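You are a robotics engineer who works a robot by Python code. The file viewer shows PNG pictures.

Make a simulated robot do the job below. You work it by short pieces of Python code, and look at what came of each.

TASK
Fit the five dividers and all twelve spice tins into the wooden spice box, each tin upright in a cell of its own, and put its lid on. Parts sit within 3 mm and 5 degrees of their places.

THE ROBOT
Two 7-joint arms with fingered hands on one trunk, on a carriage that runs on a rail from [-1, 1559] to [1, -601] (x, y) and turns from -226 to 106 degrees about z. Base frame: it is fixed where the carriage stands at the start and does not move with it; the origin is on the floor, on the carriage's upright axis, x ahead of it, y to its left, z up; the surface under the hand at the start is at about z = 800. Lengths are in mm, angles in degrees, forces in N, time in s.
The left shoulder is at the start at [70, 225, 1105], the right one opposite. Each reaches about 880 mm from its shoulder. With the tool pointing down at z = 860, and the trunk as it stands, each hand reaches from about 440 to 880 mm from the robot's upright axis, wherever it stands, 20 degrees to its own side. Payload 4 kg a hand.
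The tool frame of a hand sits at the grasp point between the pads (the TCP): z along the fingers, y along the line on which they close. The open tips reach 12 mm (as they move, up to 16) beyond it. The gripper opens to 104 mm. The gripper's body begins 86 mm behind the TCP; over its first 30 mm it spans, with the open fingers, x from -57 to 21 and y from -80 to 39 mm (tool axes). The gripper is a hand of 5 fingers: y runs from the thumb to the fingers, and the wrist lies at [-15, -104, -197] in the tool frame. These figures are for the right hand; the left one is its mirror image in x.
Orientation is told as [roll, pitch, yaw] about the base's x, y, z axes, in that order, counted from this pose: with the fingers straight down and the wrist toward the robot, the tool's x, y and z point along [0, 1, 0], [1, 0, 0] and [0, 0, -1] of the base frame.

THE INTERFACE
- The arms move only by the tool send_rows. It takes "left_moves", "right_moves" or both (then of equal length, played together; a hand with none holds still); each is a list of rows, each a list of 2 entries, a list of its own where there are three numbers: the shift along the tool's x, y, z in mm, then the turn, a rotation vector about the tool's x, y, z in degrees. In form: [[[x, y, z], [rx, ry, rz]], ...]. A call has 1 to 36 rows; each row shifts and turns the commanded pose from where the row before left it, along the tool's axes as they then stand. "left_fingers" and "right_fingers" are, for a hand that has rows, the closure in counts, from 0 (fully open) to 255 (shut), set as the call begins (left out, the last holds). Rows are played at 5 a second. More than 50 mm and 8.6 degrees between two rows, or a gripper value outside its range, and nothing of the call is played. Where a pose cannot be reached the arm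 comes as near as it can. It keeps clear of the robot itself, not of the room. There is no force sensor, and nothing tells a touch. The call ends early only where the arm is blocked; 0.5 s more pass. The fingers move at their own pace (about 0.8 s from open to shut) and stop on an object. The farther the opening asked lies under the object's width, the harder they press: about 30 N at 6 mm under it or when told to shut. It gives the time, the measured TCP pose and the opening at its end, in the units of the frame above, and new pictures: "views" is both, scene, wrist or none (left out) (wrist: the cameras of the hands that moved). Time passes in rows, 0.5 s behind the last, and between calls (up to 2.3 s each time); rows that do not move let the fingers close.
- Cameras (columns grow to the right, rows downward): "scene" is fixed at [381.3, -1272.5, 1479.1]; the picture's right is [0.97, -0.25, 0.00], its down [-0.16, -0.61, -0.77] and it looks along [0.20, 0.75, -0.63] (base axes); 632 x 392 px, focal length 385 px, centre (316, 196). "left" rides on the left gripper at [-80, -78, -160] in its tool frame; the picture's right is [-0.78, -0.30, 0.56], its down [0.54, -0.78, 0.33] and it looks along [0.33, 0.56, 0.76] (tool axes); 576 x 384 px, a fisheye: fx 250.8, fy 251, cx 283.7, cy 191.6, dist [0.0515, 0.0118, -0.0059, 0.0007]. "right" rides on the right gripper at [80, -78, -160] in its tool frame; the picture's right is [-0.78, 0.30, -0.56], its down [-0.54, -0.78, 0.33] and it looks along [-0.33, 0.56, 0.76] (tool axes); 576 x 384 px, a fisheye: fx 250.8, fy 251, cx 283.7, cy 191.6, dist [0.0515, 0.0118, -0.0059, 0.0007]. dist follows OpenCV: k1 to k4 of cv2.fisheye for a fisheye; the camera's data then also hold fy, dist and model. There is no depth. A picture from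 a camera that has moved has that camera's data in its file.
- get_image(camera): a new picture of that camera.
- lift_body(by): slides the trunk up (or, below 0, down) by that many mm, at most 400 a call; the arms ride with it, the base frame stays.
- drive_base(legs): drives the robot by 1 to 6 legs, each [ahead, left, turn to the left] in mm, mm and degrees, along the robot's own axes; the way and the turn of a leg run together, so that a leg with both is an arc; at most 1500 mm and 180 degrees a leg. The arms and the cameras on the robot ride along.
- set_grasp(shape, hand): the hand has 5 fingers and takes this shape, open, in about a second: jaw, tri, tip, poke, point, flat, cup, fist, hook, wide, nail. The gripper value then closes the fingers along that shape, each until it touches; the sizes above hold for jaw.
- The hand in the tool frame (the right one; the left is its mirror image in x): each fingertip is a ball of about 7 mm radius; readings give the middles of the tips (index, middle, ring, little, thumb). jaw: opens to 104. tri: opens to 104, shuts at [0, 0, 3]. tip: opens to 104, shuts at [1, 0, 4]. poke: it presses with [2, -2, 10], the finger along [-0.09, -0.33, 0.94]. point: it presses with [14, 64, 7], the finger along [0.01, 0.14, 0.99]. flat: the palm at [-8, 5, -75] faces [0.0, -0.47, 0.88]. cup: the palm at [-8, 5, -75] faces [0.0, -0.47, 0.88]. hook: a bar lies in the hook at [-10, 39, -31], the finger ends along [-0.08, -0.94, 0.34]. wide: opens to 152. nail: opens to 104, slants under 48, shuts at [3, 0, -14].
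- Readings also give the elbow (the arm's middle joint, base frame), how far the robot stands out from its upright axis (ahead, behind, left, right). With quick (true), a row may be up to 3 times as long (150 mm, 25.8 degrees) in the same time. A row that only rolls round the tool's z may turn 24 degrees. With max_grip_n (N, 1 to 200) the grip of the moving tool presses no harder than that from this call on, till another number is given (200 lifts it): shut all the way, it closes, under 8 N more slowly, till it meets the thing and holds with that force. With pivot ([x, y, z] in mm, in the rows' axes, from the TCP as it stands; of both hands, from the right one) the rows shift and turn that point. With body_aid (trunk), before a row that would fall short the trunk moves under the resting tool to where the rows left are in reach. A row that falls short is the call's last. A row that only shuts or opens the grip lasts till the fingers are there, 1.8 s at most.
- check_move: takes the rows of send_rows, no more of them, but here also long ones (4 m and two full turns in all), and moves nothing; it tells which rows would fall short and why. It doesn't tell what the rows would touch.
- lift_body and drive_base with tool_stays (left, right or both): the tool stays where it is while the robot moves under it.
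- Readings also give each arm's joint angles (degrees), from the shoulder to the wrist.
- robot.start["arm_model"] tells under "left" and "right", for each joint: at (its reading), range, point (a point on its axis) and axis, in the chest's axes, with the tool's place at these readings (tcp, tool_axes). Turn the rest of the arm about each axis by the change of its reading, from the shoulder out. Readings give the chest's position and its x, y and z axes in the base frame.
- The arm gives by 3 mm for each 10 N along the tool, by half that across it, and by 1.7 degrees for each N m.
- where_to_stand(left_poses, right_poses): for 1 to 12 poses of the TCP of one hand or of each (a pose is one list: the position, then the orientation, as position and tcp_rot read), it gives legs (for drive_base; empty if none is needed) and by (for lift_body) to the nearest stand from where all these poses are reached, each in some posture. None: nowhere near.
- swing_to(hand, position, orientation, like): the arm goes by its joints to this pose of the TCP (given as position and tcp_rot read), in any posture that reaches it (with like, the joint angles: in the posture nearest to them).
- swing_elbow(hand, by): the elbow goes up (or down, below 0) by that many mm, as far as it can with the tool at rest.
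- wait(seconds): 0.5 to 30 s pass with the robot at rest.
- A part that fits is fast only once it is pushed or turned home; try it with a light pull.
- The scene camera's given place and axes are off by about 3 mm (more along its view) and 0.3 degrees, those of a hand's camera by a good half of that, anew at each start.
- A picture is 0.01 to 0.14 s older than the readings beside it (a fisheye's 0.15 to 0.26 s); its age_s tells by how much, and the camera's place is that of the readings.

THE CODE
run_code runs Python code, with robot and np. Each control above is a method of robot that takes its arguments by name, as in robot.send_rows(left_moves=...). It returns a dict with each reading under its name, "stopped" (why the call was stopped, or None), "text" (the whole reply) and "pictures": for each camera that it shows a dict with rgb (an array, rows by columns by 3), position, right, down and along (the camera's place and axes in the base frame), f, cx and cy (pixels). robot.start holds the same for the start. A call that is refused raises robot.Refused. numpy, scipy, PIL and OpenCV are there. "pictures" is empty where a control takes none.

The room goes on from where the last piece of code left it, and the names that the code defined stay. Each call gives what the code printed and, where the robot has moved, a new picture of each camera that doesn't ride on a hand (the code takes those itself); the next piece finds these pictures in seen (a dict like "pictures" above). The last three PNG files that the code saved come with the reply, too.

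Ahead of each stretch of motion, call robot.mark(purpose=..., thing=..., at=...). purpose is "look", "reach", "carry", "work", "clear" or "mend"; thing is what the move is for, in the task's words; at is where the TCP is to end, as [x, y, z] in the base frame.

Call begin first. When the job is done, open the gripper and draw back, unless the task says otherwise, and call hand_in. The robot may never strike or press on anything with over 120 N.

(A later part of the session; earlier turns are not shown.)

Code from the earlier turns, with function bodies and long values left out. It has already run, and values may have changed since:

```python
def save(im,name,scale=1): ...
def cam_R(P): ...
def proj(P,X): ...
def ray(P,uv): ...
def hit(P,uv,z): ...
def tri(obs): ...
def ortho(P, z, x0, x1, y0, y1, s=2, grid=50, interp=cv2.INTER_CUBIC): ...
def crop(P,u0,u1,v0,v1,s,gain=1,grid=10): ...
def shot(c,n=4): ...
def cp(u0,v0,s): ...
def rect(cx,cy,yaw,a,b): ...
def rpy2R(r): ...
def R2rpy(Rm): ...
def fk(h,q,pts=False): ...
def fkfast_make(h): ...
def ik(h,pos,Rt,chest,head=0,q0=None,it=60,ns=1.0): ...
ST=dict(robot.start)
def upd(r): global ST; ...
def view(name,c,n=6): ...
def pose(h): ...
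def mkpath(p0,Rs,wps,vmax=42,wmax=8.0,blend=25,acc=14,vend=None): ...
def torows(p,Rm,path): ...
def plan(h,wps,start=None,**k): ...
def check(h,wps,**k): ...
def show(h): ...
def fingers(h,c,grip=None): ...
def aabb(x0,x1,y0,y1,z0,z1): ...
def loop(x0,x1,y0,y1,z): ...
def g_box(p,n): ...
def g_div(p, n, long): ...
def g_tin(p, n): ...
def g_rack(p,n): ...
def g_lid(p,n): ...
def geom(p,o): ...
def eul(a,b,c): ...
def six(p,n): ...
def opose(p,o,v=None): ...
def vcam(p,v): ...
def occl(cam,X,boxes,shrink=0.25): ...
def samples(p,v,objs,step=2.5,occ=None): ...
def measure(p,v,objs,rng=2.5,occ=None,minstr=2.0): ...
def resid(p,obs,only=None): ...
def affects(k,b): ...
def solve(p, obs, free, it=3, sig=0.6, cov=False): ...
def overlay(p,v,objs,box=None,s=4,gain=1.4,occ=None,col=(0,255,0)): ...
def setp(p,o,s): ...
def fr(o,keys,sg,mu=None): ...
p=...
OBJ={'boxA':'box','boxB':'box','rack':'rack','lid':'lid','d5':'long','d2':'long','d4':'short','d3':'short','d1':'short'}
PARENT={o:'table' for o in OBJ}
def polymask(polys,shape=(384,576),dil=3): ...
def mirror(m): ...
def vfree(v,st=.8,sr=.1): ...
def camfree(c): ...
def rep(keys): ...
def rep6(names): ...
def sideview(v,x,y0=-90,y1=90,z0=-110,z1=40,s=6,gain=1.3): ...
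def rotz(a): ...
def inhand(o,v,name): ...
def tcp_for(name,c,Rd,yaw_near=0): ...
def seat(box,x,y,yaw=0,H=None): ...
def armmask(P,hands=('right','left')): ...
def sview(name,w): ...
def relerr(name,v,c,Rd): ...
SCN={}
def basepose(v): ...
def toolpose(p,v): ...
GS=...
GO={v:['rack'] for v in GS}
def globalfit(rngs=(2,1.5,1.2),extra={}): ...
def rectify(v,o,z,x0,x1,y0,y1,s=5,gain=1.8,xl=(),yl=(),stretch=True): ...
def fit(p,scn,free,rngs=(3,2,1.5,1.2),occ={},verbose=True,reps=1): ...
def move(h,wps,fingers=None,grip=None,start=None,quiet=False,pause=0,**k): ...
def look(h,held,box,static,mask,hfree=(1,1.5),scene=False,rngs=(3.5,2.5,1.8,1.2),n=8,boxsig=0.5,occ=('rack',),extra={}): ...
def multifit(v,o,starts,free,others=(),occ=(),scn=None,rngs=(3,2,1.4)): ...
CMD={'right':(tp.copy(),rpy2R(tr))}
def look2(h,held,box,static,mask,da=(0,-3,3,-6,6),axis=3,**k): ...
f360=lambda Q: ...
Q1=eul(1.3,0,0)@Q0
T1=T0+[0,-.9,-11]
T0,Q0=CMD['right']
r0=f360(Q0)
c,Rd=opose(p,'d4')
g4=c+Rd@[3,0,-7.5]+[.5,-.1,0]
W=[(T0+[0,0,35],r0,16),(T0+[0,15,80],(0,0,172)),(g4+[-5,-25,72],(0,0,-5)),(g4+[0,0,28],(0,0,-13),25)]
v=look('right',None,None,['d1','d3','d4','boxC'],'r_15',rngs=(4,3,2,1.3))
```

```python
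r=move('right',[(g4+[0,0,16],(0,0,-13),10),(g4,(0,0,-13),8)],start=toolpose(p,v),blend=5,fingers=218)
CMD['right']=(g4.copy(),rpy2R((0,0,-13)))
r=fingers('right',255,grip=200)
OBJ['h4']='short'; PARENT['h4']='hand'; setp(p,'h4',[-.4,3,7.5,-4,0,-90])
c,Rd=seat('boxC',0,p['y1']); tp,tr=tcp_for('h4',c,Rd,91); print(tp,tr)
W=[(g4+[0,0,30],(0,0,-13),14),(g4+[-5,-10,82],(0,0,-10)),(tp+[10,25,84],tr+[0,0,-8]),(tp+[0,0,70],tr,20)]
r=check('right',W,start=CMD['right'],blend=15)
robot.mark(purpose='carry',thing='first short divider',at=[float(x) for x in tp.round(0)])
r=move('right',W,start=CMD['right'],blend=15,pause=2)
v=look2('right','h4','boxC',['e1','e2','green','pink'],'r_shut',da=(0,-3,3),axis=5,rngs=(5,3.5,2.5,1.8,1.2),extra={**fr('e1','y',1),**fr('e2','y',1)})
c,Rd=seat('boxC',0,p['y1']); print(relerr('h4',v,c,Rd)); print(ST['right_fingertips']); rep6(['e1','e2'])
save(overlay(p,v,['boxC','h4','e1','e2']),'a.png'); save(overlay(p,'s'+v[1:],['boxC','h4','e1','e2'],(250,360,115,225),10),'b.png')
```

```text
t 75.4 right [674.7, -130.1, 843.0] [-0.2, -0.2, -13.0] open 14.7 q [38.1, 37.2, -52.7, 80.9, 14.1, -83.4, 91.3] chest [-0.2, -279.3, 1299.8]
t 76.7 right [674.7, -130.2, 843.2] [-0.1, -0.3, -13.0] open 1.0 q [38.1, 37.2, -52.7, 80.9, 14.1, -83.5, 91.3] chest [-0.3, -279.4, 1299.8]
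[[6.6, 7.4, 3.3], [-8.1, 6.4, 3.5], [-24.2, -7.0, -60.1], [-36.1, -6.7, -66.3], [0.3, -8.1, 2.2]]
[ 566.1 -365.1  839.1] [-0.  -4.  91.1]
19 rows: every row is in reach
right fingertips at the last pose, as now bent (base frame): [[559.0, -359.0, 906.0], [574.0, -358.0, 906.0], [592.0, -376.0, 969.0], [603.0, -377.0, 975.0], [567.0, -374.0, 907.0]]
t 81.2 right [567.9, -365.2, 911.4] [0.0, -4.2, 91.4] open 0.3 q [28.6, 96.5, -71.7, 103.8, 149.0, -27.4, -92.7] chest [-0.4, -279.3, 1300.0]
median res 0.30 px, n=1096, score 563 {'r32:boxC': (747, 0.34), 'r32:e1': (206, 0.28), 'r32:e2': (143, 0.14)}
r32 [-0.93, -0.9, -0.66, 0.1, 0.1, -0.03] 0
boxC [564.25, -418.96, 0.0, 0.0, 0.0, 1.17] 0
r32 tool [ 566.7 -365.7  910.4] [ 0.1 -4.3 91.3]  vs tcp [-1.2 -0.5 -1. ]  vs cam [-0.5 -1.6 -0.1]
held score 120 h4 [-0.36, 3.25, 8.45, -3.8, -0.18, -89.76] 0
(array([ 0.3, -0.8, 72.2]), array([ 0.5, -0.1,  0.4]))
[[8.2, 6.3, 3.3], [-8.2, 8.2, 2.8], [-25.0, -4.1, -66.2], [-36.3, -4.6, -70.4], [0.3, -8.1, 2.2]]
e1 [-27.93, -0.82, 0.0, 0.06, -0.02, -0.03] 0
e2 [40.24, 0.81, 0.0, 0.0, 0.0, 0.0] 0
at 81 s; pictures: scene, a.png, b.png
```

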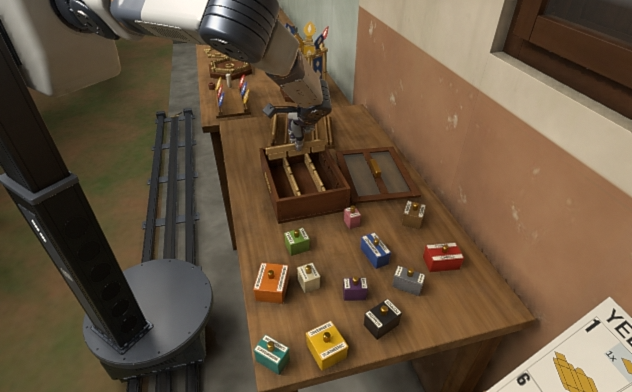

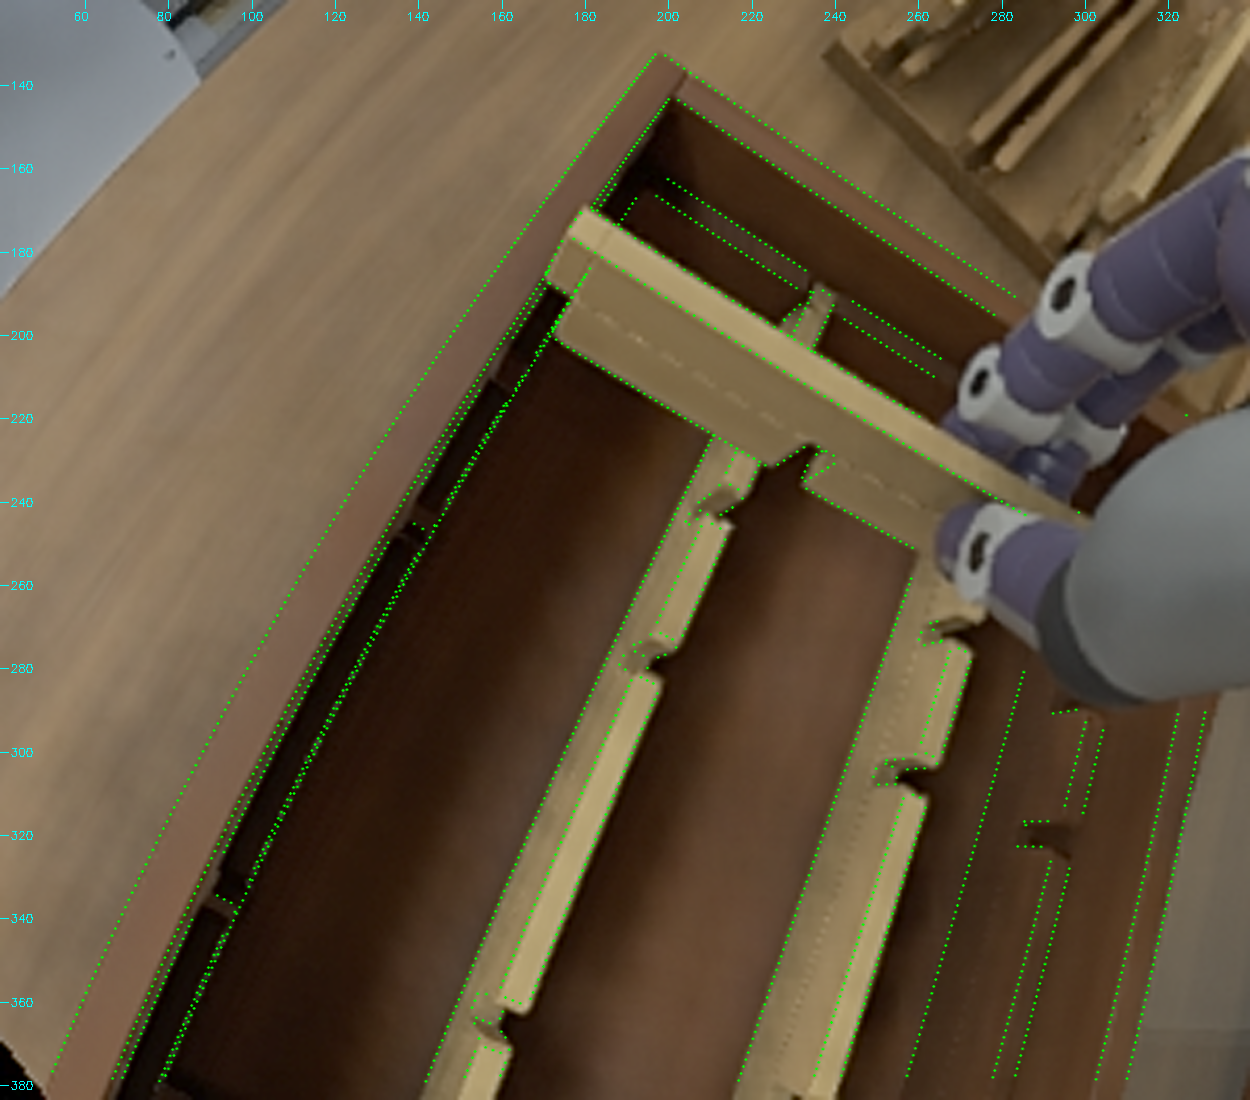

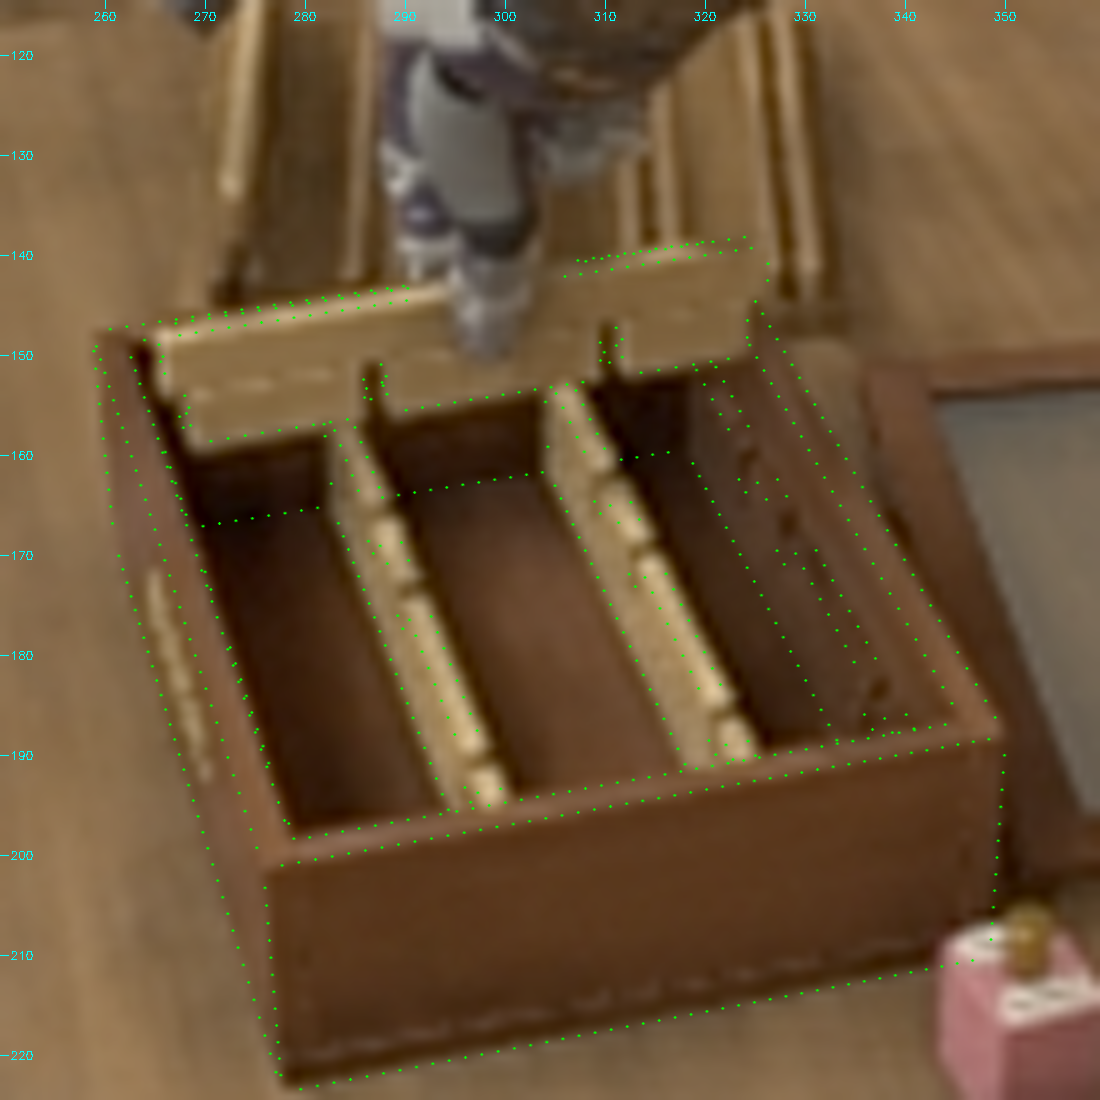

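```python
OBJ['boxD']='box'; PARENT['boxD']='table'; setp(p,'boxD',six(p,'boxC')); setp(p,'boxC',[564.61,-419.42,0,0,0,1.13])
for a,b in [('f1','e1'),('f2','e2')]: OBJ[a]='long'; PARENT[a]='boxD'; setp(p,a,six(p,b))
p['e1.y']=-.68
setp(p,'h2',[-0.03,-5.89,7.32,0.62,-3.09,177.53])
OBJ['h2b']='long'; PARENT['h2b']='hand'; setp(p,'h2b',[-0.4,-3.76,7.26,0.66,-4.83,178.55])
Ps=view('s32','scene',10); Ps['with']='r32'; Ps['mask']=armmask(Ps)
GS.update({'r29':['boxD','f1','h2b','green','pink','cream'],'r31':['d1','d3','d4','boxD'],'r32':['boxD','f1','f2','h4','d1','d3'],'s32':['boxD','f1','f2','h4']})
for v_ in ['r29','r31','r32']: GO[v_]=['rack']
GO['s32']=['pink']
ex={**fr('e1','xy',1),'e1.c':(0,.3)}
for o in ['f1','f2']: ex.update({**fr(o,'xy',1),o+'.c':(0,.3),o+'.b':(0,2),o+'.z':(0,.5)})
obs,sd=globalfit(extra=ex); rep6(['boxC','boxD','h4','e1','f1','f2'])
c,Rd=seat('boxD',0,p['y1']); print(relerr('h4','r32',c,Rd)); print({k:round(float(sd[k]),2) for k in sd if k.startswith('h4')})
save(overlay(p,'r32',['boxD','h4','f1','f2'],(120,320,160,330),7,1.7),'a.png'); save(overlay(p,'s32',['boxD','h4','f1','f2'],(250,360,115,225),10),'b.png')
```

```text
median res 0.18 px, n=20808, score 13055 
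z0=800.49, hx=95.90, hy=127.02, wt=8.61, lt=6.12, zt=74.96, zl=46.90, zf=11.06, sw=6.83, zs=28.01, y1=52.90, y2=15.06, y3=-65.08, x1=-28.09, x2=40.13, th=6.16, H=35.95, LL=234.32, LS=172.55, tab=5.73, ht=17.48, dsw=6.52, hs=18.58, ch=2.00, zr=13.46, tH=38.73, kr=7.50, kh=18.00, tc1=52.94, tc2=29.06, tc3=70.67, tc4=40.64, tr1=45.86, tr2=58.69, tr3=34.33, la=96.25, lb=127.51, lth=5.00, lf=21.03, lm=11.25, hw=10.00, hl=32.00, hh=25.00, lz=12.61
right [1.4, 1.65, -0.68, 0.01, -0.04, 0.13] 0.03
left [0.82, -1.21, -0.04, -0.08, -0.01, -0.11] 0.02
scene [-0.65, 5.37, -1.41, 0.04, -0.11, -0.21] 0.04
r0 vs tcp [-0.2 -1.   0.3] vs cam [-0.6 -1.1  0.5] rot [-0.01, 0.01, 0.0]
r1 vs tcp [-0.5 -0.4  0.4] vs cam [-0.1 -1.2  0.2] rot [-0.04, 0.02, -0.06]
r2 vs tcp [-1.3  0.1  1.1] vs cam [-1.5 -0.5  1.3] rot [0.03, 0.03, -0.07]
r3 vs tcp [ 0.5 -0.   0.1] vs cam [ 1.   1.1 -0.3] rot [0.0, 0.02, -0.0]
l0 vs tcp [-0.5  0.7  0.2] vs cam [ 0.1 -1.   0. ] rot [-0.01, -0.01, 0.01]
l1 vs tcp [ 1.  -0.1 -0.2] vs cam [-1.6  0.3 -0. ] rot [0.01, -0.01, 0.01]
r4 vs tcp [ 0.2 -0.5 -1.4] vs cam [-0.8 -0.7  0.3] rot [-0.01, -0.06, -0.02]
r5 vs tcp [1.3 2.2 1.2] vs cam [1.2 3.  1.5] rot [0.02, -0.07, -0.04]
r6 vs tcp [1.  0.6 1. ] vs cam [0.1 0.1 0.4] rot [0.12, 0.05, 0.07]
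r15 vs tcp [ 0.9 -0.3 -0.9] vs cam [ 0.1 -1.3 -2.1] rot [0.14, 0.05, -0.03]
r16 vs tcp [-0.3 -0.8  2. ] vs cam [-1.2 -1.5  0.3] rot [-0.24, 0.07, 0.15]
r17 vs tcp [ 0.6 -0.4 -1.3] vs cam [-1.   0.6 -0.9] rot [0.04, 0.01, 0.04]
r29 vs tcp [ 0.4 -0.1 -1.1] vs cam [-1.3 -0.  -0.5] rot [0.05, 0.04, -0.0]
r31 vs tcp [ 0.1  0.6 -0.7] vs cam [ 0.3  0.6 -0.8] rot [0.06, -0.01, -0.06]
r32 vs tcp [-0.5 -0.2 -0.7] vs cam [ 0.2 -1.2  0.2] rot [0.03, 0.02, -0.03]
boxC [564.74, -419.07, 0.0, 0.0, 0.0, 1.15] 0
boxD [564.38, -418.66, 0.0, 0.0, 0.0, 1.12] 0
h4 [0.05, 3.63, 7.75, -3.78, -0.58, -89.96] 0
e1 [-27.9, -0.64, 0.0, 0.06, -0.02, -0.04] 0
f1 [-27.59, -0.73, 0.56, 0.06, 0.03, 0.09] 0
f2 [40.19, 0.73, 0.1, 0.0, -0.45, 0.14] 0
(array([ 0.4, -0.2, 70.9]), array([ 0.4, -0.5,  0.2]))
{'h4.x': 0.41, 'h4.y': 0.33, 'h4.z': 1.11, 'h4.a': 0.26, 'h4.b': 0.61, 'h4.c': 0.32}
at 81 s; pictures: a.png, b.png
```

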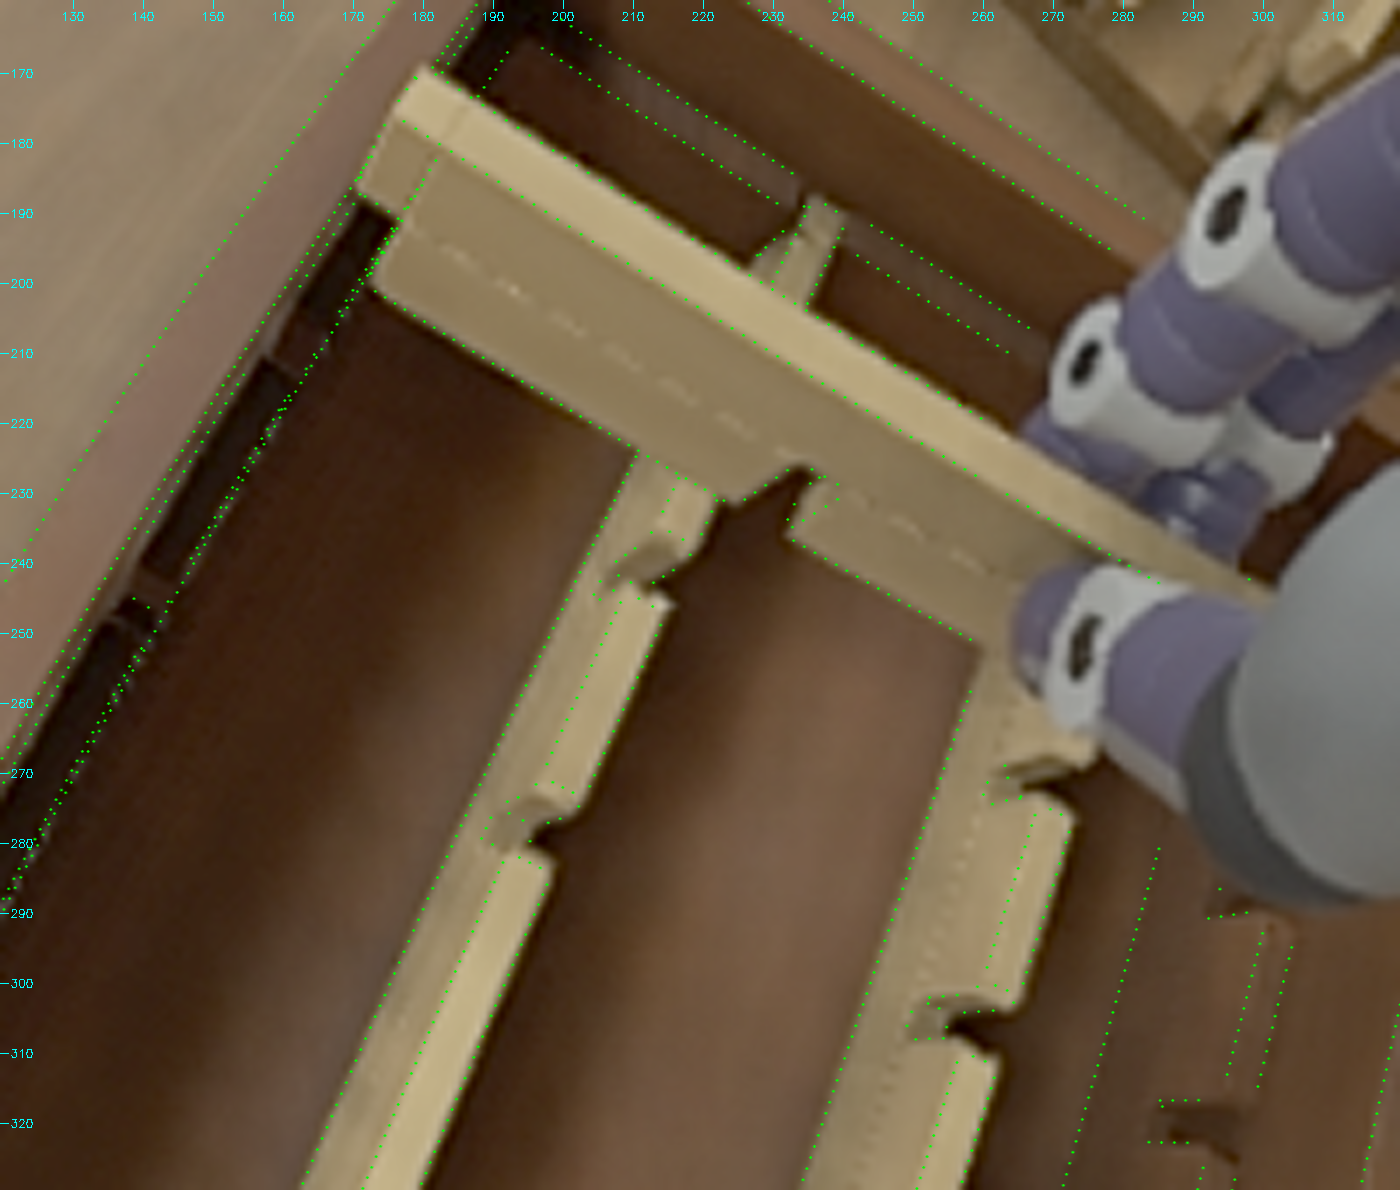

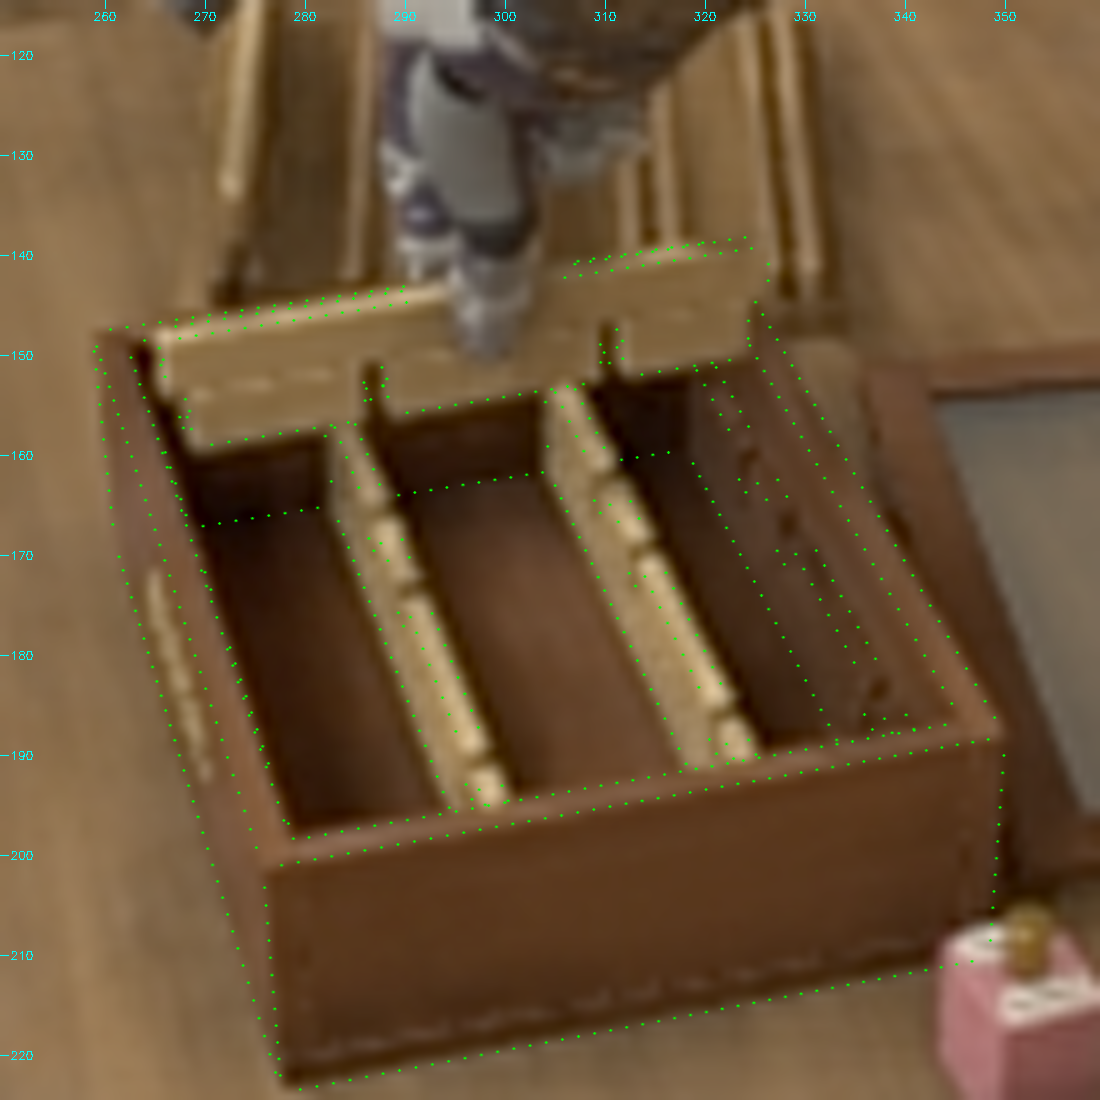

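```python
def look3(h,held,static,mask,starts=((0,0),),hs=(1.5,3),box='boxD',boxsig=.3,rngs=(3.5,2.5,1.8,1.2),extra={},socc=('pink',),occ=('rack',)):
    s0=six(p,held); v=look(h,None,box,static,mask,occ=list(occ)+[held],boxsig=boxsig,rngs=rngs,extra=extra); s='s'+v[1:]
    Ps=view(s,'scene',6); Ps['with']=v; Ps['mask']=armmask(Ps)
    best=None; free={**{held+'.'+kk:(s0[i],hs[0]) for i,kk in enumerate('xyz')},**{held+'.'+kk:(s0[3+i],hs[1]) for i,kk in enumerate('abc')}}
    for ax_,d in starts:
        q=s0.copy(); q[ax_]+=d; setp(p,held,q)
        obs,sd=fit(p,{v:[held],s:[held]},free,rngs=(3,2,1.3),occ={v:[box]+list(static),s:[box]+[o for o in static if PARENT[o]==box]+list(socc)},verbose=False,reps=3)
        if best is None or fit.score>best[0]+.5: best=(fit.score,six(p,held))
    setp(p,held,best[1]); print('held score %.0f'%best[0],end=' '); rep6([held]); SCN[v][v].append(held)
    return v
def both(v,objs,hb=None,sb=(250,360,120,230)):
    save(overlay(p,v,objs,hb,4.4,1.6),'a.png'); save(overlay(p,'s'+v[1:],objs,sb,9),'b.png')
def errs(held,v,x,y,yaw=0,H=None):
    c,Rd=seat('boxD',x,y,yaw,H); a,b=relerr(held,v,c,Rd); print('ERR pos',np.round(a,2).tolist(),'rot',np.round(b,2).tolist()); return c,Rd
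ROLL=((0,0),(4,2.5),(4,-2.5),(5,2),(5,-2))
c,Rd=seat('boxD',.2,p['y1']); tp,tr=tcp_for('h4',c,Rd,91); print(tp,tr)
r=move('right',[(tp+[0,0,50],tr,8)],start=toolpose(p,'r32'),blend=0,pause=2)
v=look3('right','h4',['f1','f2','d1','d3'],'r_shut',ROLL,hs=(.7,1.5))
errs('h4',v,.2,p['y1']); both(v,['boxD','h4','f1','f2'],(60,360,110,384))
```

```text
[ 567.1 -365.2  839.7] [ 0.6 -3.8 91.1]
t 82.3 right [565.2, -366.3, 889.5] [0.2, -3.6, 91.3] open 0.3 q [27.8, 94.0, -72.8, 101.7, 149.3, -26.4, -94.4] chest [-0.4, -279.4, 1300.0]
median res 0.17 px, n=1264, score 784 {'r33:boxD': (795, 0.21), 'r33:f1': (221, 0.09), 'r33:f2': (130, 0.12), 'r33:d1': (56, 0.17), 'r33:d3': (62, 0.17)}
r33 [1.39, -0.35, -0.66, 0.03, 0.07, -0.07] 0
boxD [564.3, -418.59, 0.0, 0.0, 0.0, 1.1] 0
r33 tool [ 566.5 -366.3  889.1] [ 0.3 -3.6 91.2]  vs tcp [ 1.3 -0.  -0.4]  vs cam [ 1.6 -1.  -1.2]
held score 132 h4 [0.06, 3.68, 7.82, -3.83, -0.96, -90.12] 0
ERR pos [-0.63, -1.11, 49.46] rot [-0.19, -0.68, -0.04]
at 82 s; pictures: scene, a.png, b.png
```

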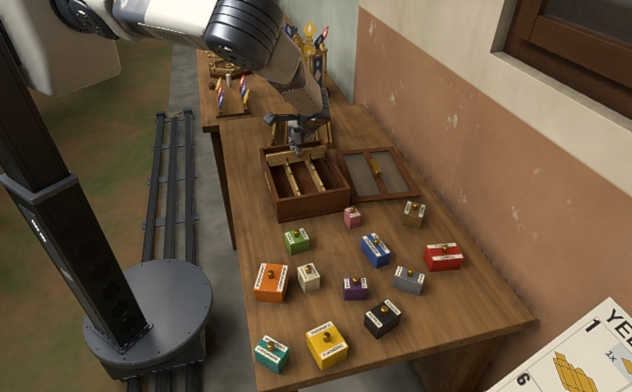

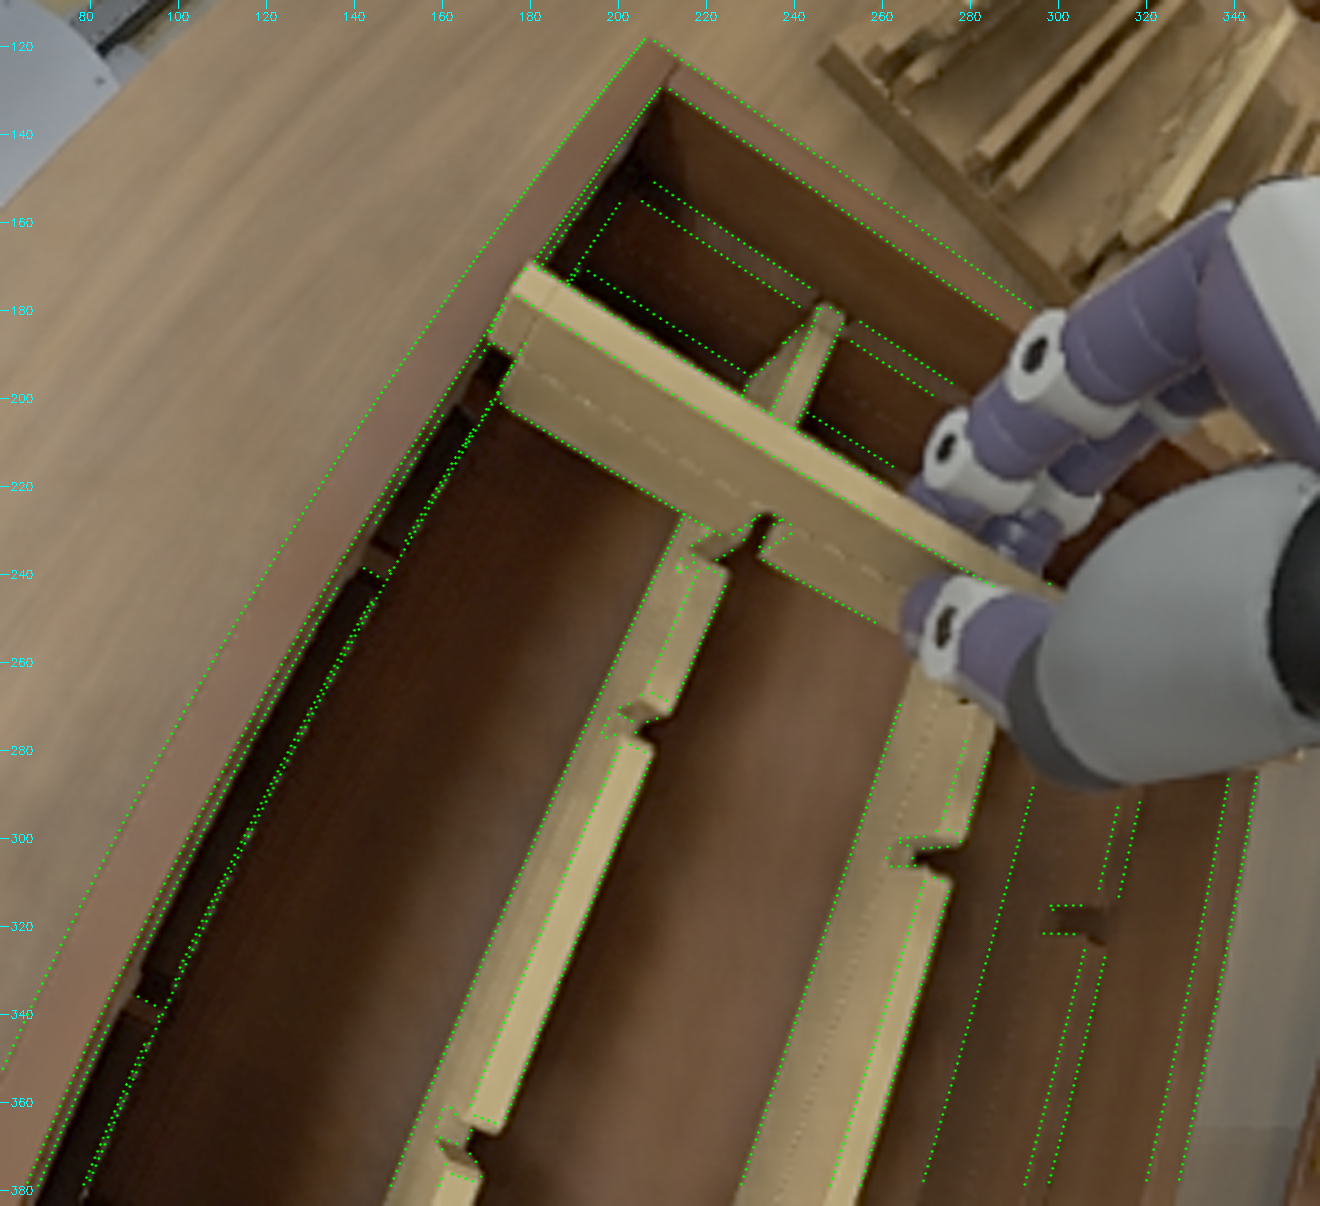

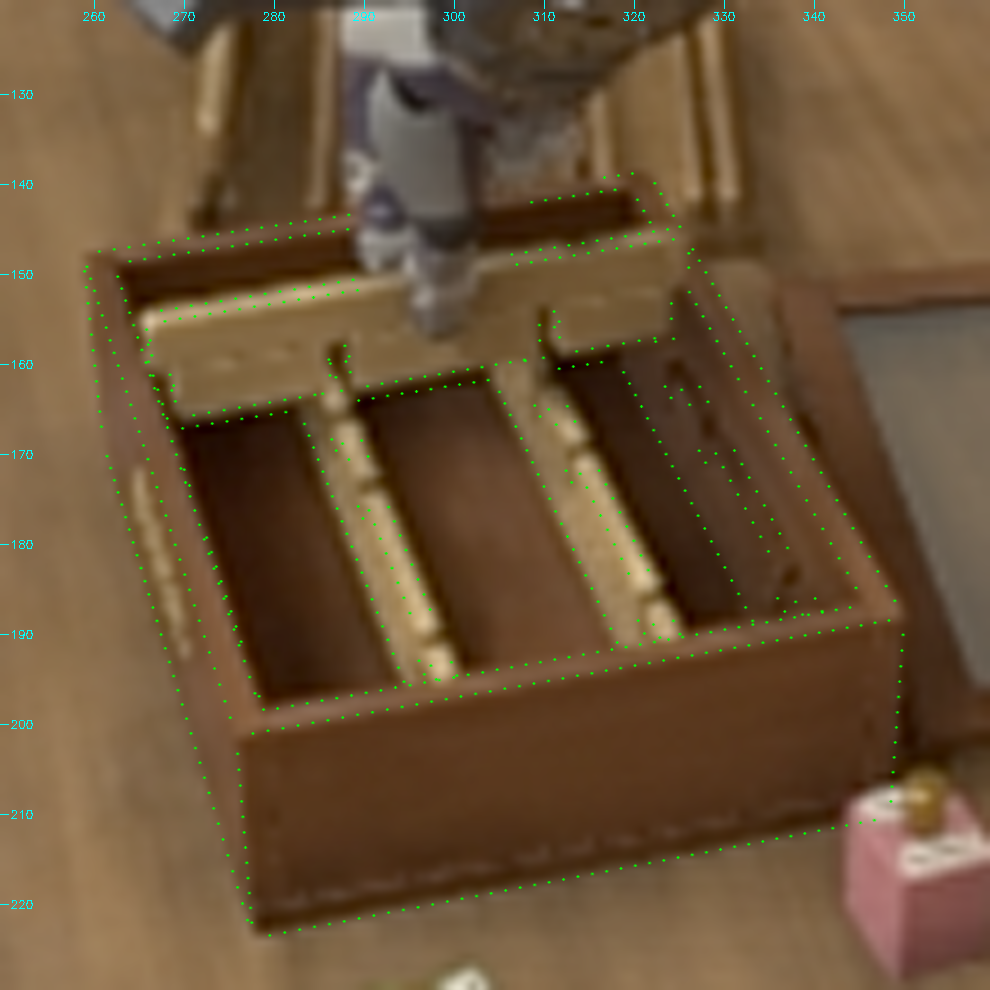

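```python
c,Rd=seat('boxD',.2,p['y1']); tp,tr=tcp_for('h4',c,Rd,91); print(tp,tr)
r=move('right',[(tp+[0,0,48.5],tr,2),(tp+[0,0,38],tr,5)],start=toolpose(p,v),blend=0,pause=2)
v=look3('right','h4',['f1','f2','d1','d3'],'r_shut',ROLL,hs=(.7,1.5))
errs('h4',v,.2,p['y1']); both(v,['boxD','h4','f1','f2'],(60,360,110,384))
```

```text
[ 567.  -365.2  839.6] [ 0.9 -3.8 91.2]
t 83.6 right [567.0, -364.3, 878.6] [1.0, -3.9, 91.3] open 0.3 q [27.6, 92.0, -73.1, 99.6, 149.8, -27.0, -95.2] chest [-0.4, -279.4, 1300.0]
median res 0.18 px, n=1298, score 847 {'r34:boxD': (822, 0.2), 'r34:f1': (233, 0.1), 'r34:f2': (125, 0.18), 'r34:d1': (56, 0.17), 'r34:d3': (62, 0.17)}
r34 [0.63, 0.26, -0.99, -0.07, 0.2, -0.15] 0
boxD [564.32, -418.57, 0.0, 0.0, 0.0, 1.11] 0
r34 tool [ 567.9 -364.4  877.5] [ 1.2 -3.8 91.1]  vs tcp [ 0.9 -0.1 -1.1]  vs cam [ 0.2  0.9 -0.8]
held score 133 h4 [0.05, 3.86, 7.77, -3.79, -1.1, -90.11] 0
ERR pos [0.71, 0.71, 37.84] rot [-0.01, 0.1, -0.12]
at 84 s; pictures: scene, a.png, b.png
```

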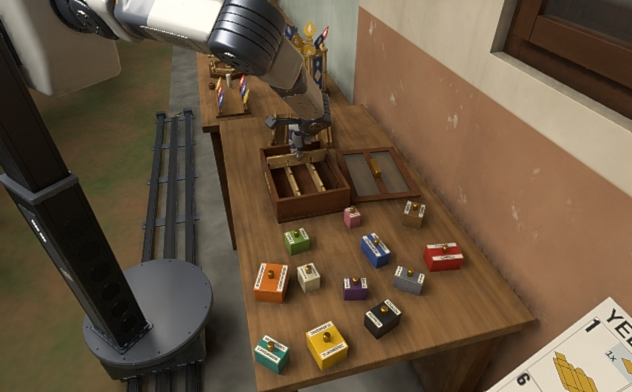

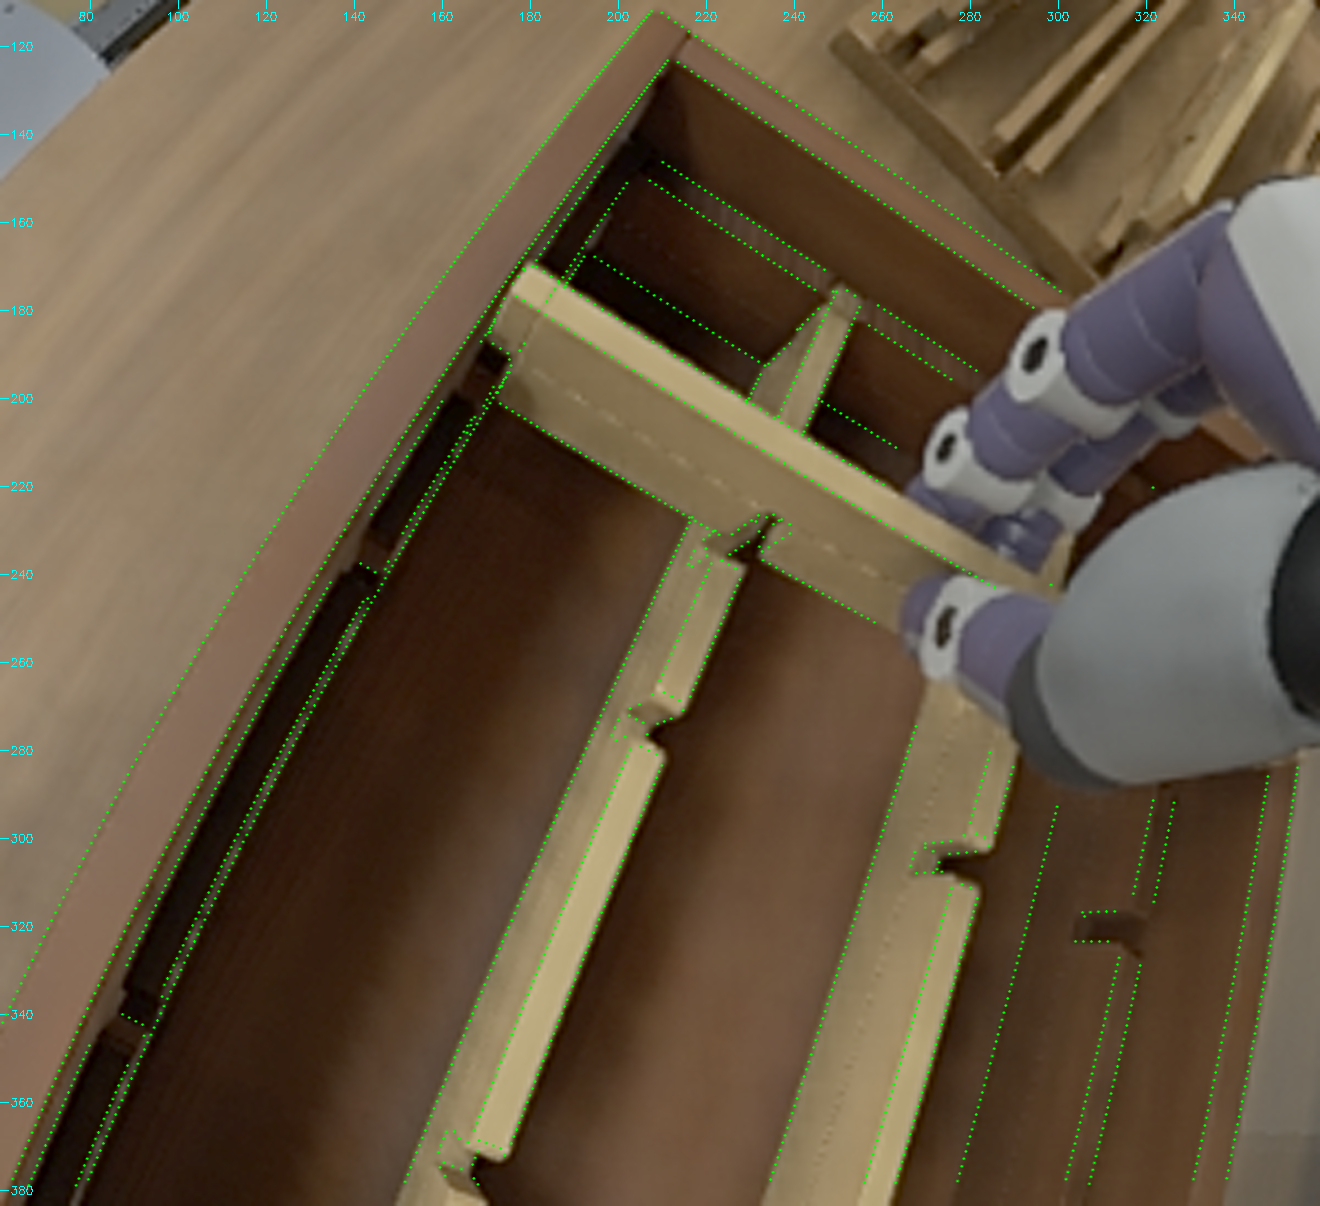

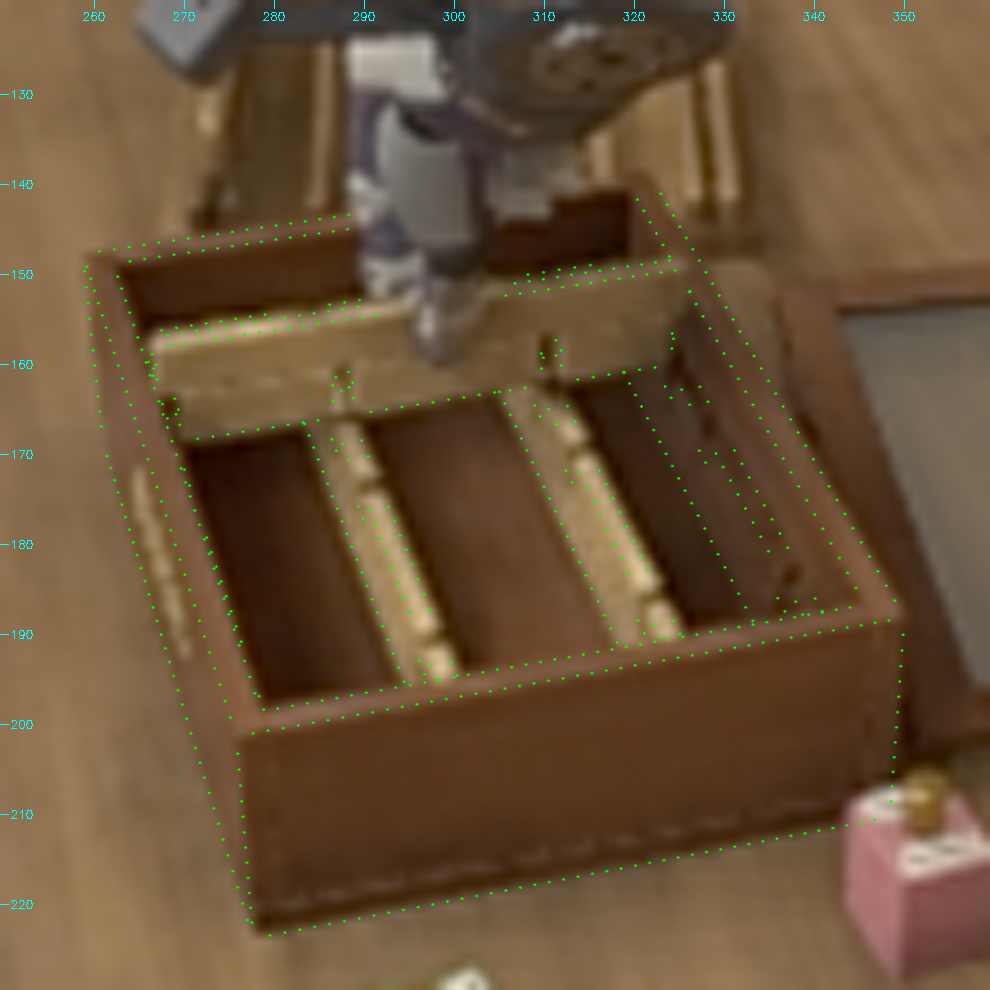

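```python
T,Q=toolpose(p,v); r0=f360(Q)
r=move('right',[(T+[-.6,-.55,-1.5],r0,2),(T+[-.6,-.55,-17],r0,4)],start=(T,Q),blend=0,pause=2)
v=look3('right','h4',['f1','f2','d1','d3'],'r_shut',ROLL,hs=(.7,1.5),extra={**fr('f1','xy',.4),**fr('f2','xy',.4)})
errs('h4',v,.2,p['y1']); rep6(['f1','f2']); both(v,['boxD','h4','f1','f2'],(60,360,100,384))
```

```text
t 85.3 right [565.4, -365.2, 860.0] [0.9, -3.9, 91.3] open 0.3 q [26.7, 89.9, -73.9, 97.6, 151.8, -26.2, -98.3] chest [-0.4, -279.4, 1300.0]
median res 0.18 px, n=1318, score 851 {'r35:boxD': (836, 0.21), 'r35:f1': (249, 0.1), 'r35:f2': (119, 0.19), 'r35:d1': (54, 0.12), 'r35:d3': (60, 0.21)}
r35 [0.57, -0.08, -0.19, -0.09, 0.29, -0.11] 0
boxD [564.33, -418.52, 0.0, 0.0, 0.0, 1.1] 0
r35 tool [ 566.5 -365.2  860.3] [ 1.2 -3.8 91.1]  vs tcp [ 1.1 -0.   0.3]  vs cam [-0.5 -0.2 -1.2]
held score 128 h4 [0.03, 3.65, 7.8, -3.86, -1.09, -90.22] 0
ERR pos [-0.45, -0.15, 20.69] rot [-0.09, 0.12, -0.2]
f1 [-27.77, -0.82, 0.56, 0.06, 0.03, 0.09] 0
f2 [40.12, 0.44, 0.1, 0.0, -0.45, 0.14] 0
at 85 s; pictures: scene, a.png, b.png
```

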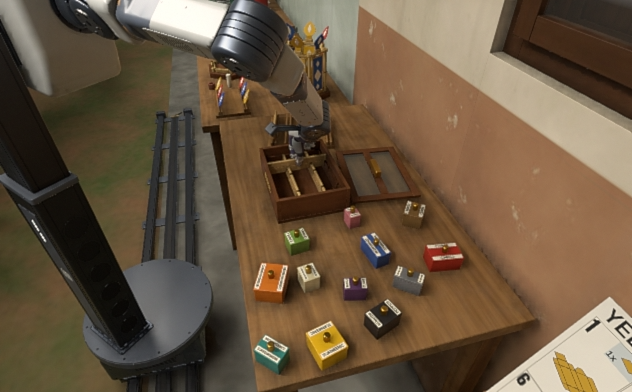

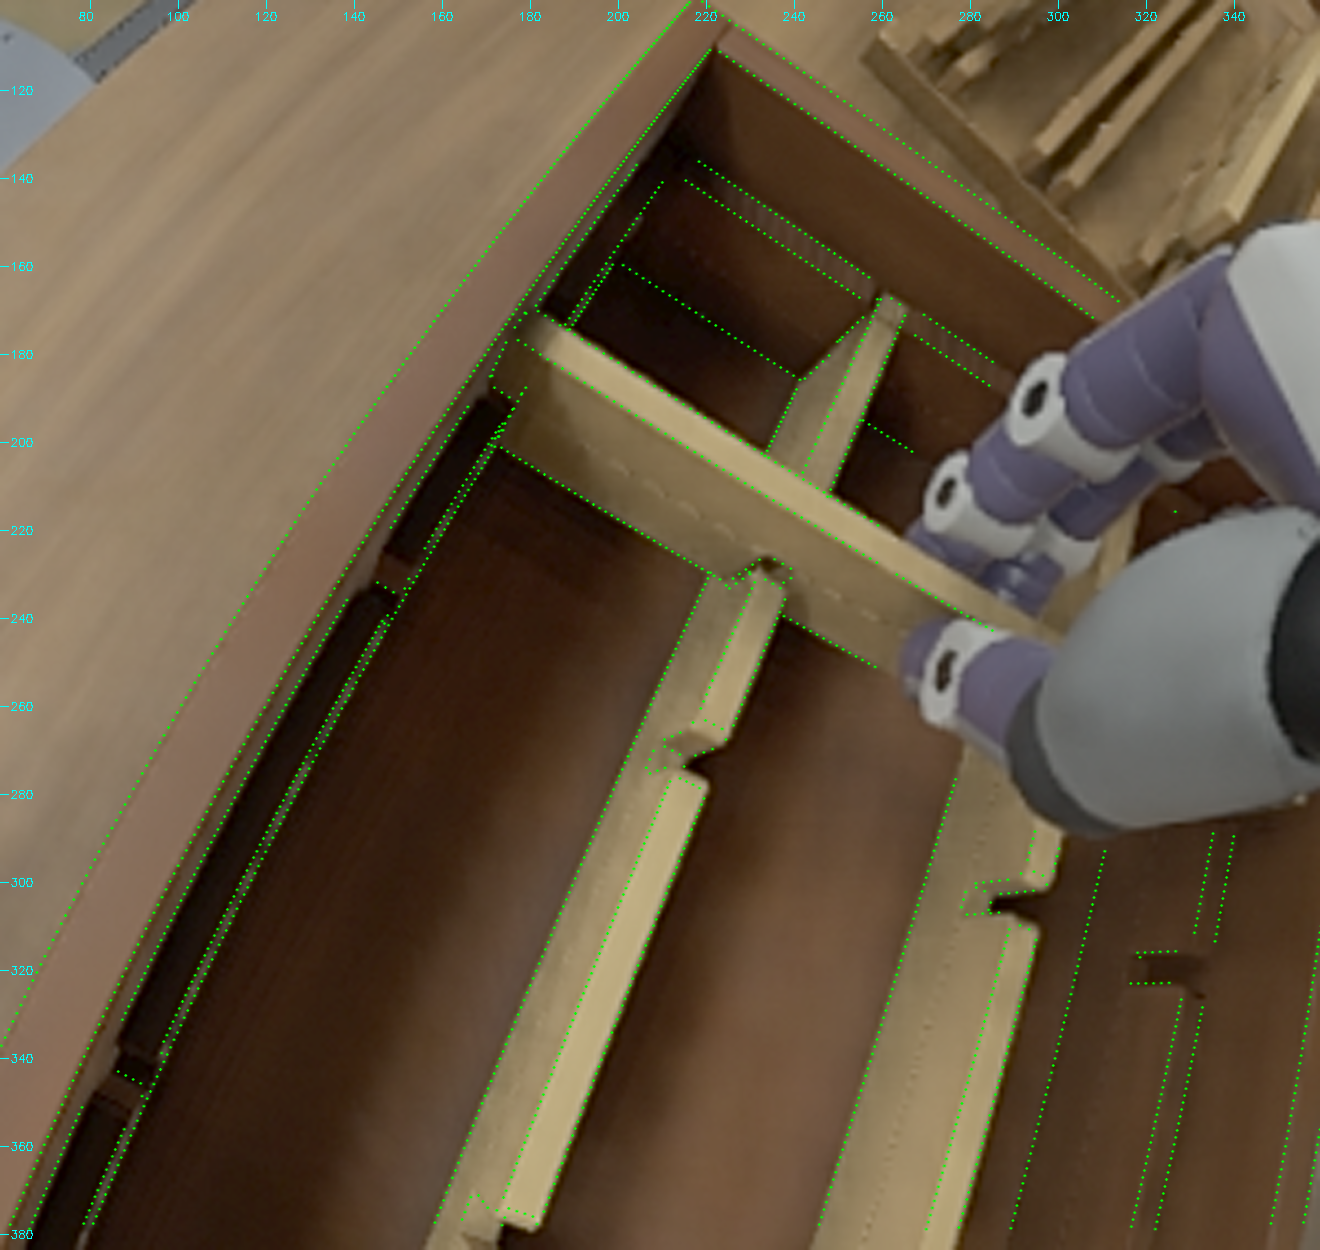

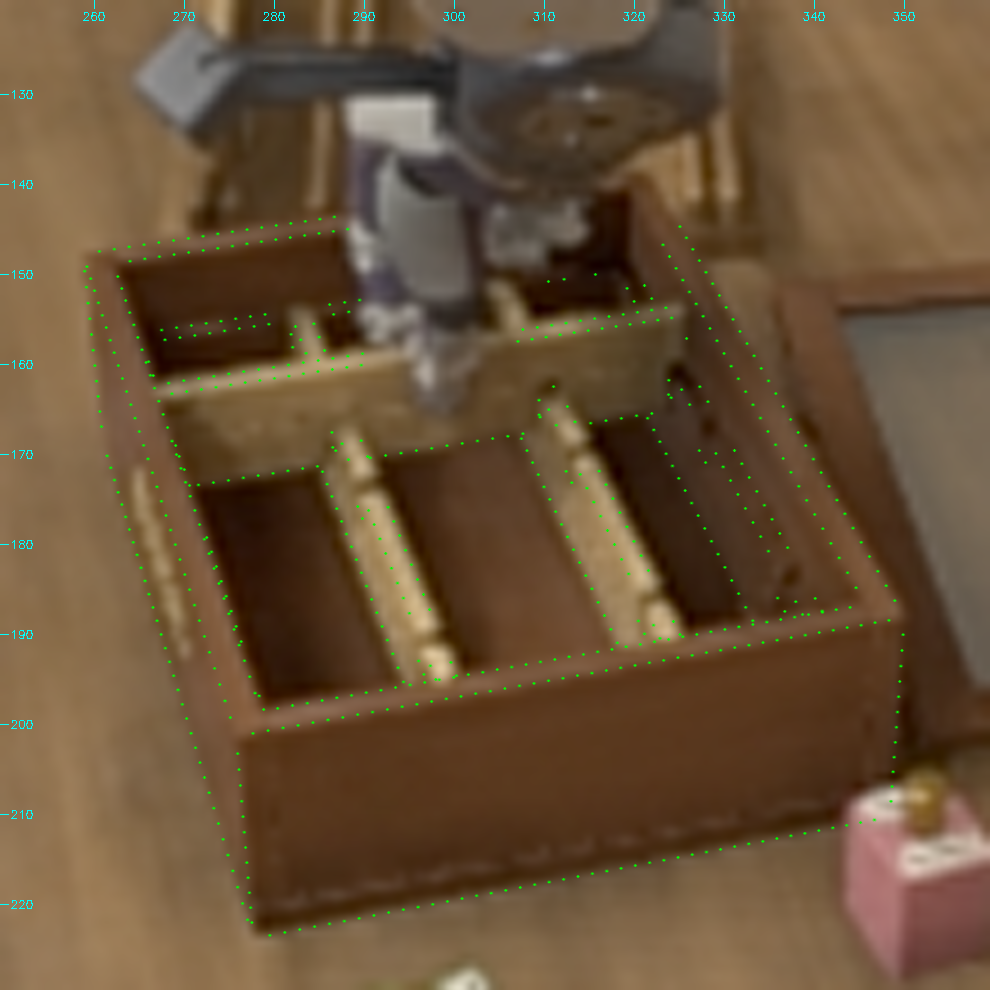

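```python
T,Q=toolpose(p,v); r0=f360(Q)
r=move('right',[(T+[.45,.1,-1.5],r0,1.5),(T+[.5,.1,-6.5],r0,2.5)],start=(T,Q),blend=0,pause=1)
CMD['right']=(T+[.5,.1,-6.5],Q)
v=look3('right','h4',['f1','f2','d1','d3'],'r_shut',ROLL,hs=(1.2,2.5),extra={**fr('f1','xy',.4),**fr('f2','xy',.4)})
errs('h4',v,.2,p['y1']); rep6(['f1','f2']); both(v,['boxD','h4','f1','f2'],(60,360,100,384))
```

```text
t 86.2 right [566.0, -365.4, 852.9] [1.0, -3.9, 91.3] open 0.3 q [26.4, 89.1, -74.1, 96.6, 152.3, -26.2, -99.2] chest [-0.3, -279.5, 1300.0]
median res 0.17 px, n=1326, score 867 {'r36:boxD': (839, 0.21), 'r36:f1': (255, 0.1), 'r36:f2': (116, 0.17), 'r36:d1': (55, 0.13), 'r36:d3': (61, 0.18)}
r36 [0.21, -0.54, 1.44, -0.02, 0.33, -0.08] 0
boxD [564.29, -418.45, 0.0, 0.0, 0.0, 1.12] 0
r36 tool [ 566.4 -365.2  854.9] [ 1.3 -3.8 91.2]  vs tcp [0.4 0.2 2. ]  vs cam [-0.2 -1.9  0.3]
held score 119 h4 [0.16, 3.62, 7.28, -3.95, -0.29, -89.72] 0
ERR pos [-0.5, -0.04, 14.8] rot [-0.1, 1.0, 0.4]
f1 [-27.93, -0.6, 0.56, 0.06, 0.03, 0.09] 0
f2 [40.23, 0.04, 0.1, 0.0, -0.45, 0.14] 0
at 86 s; pictures: scene, a.png, b.png
```

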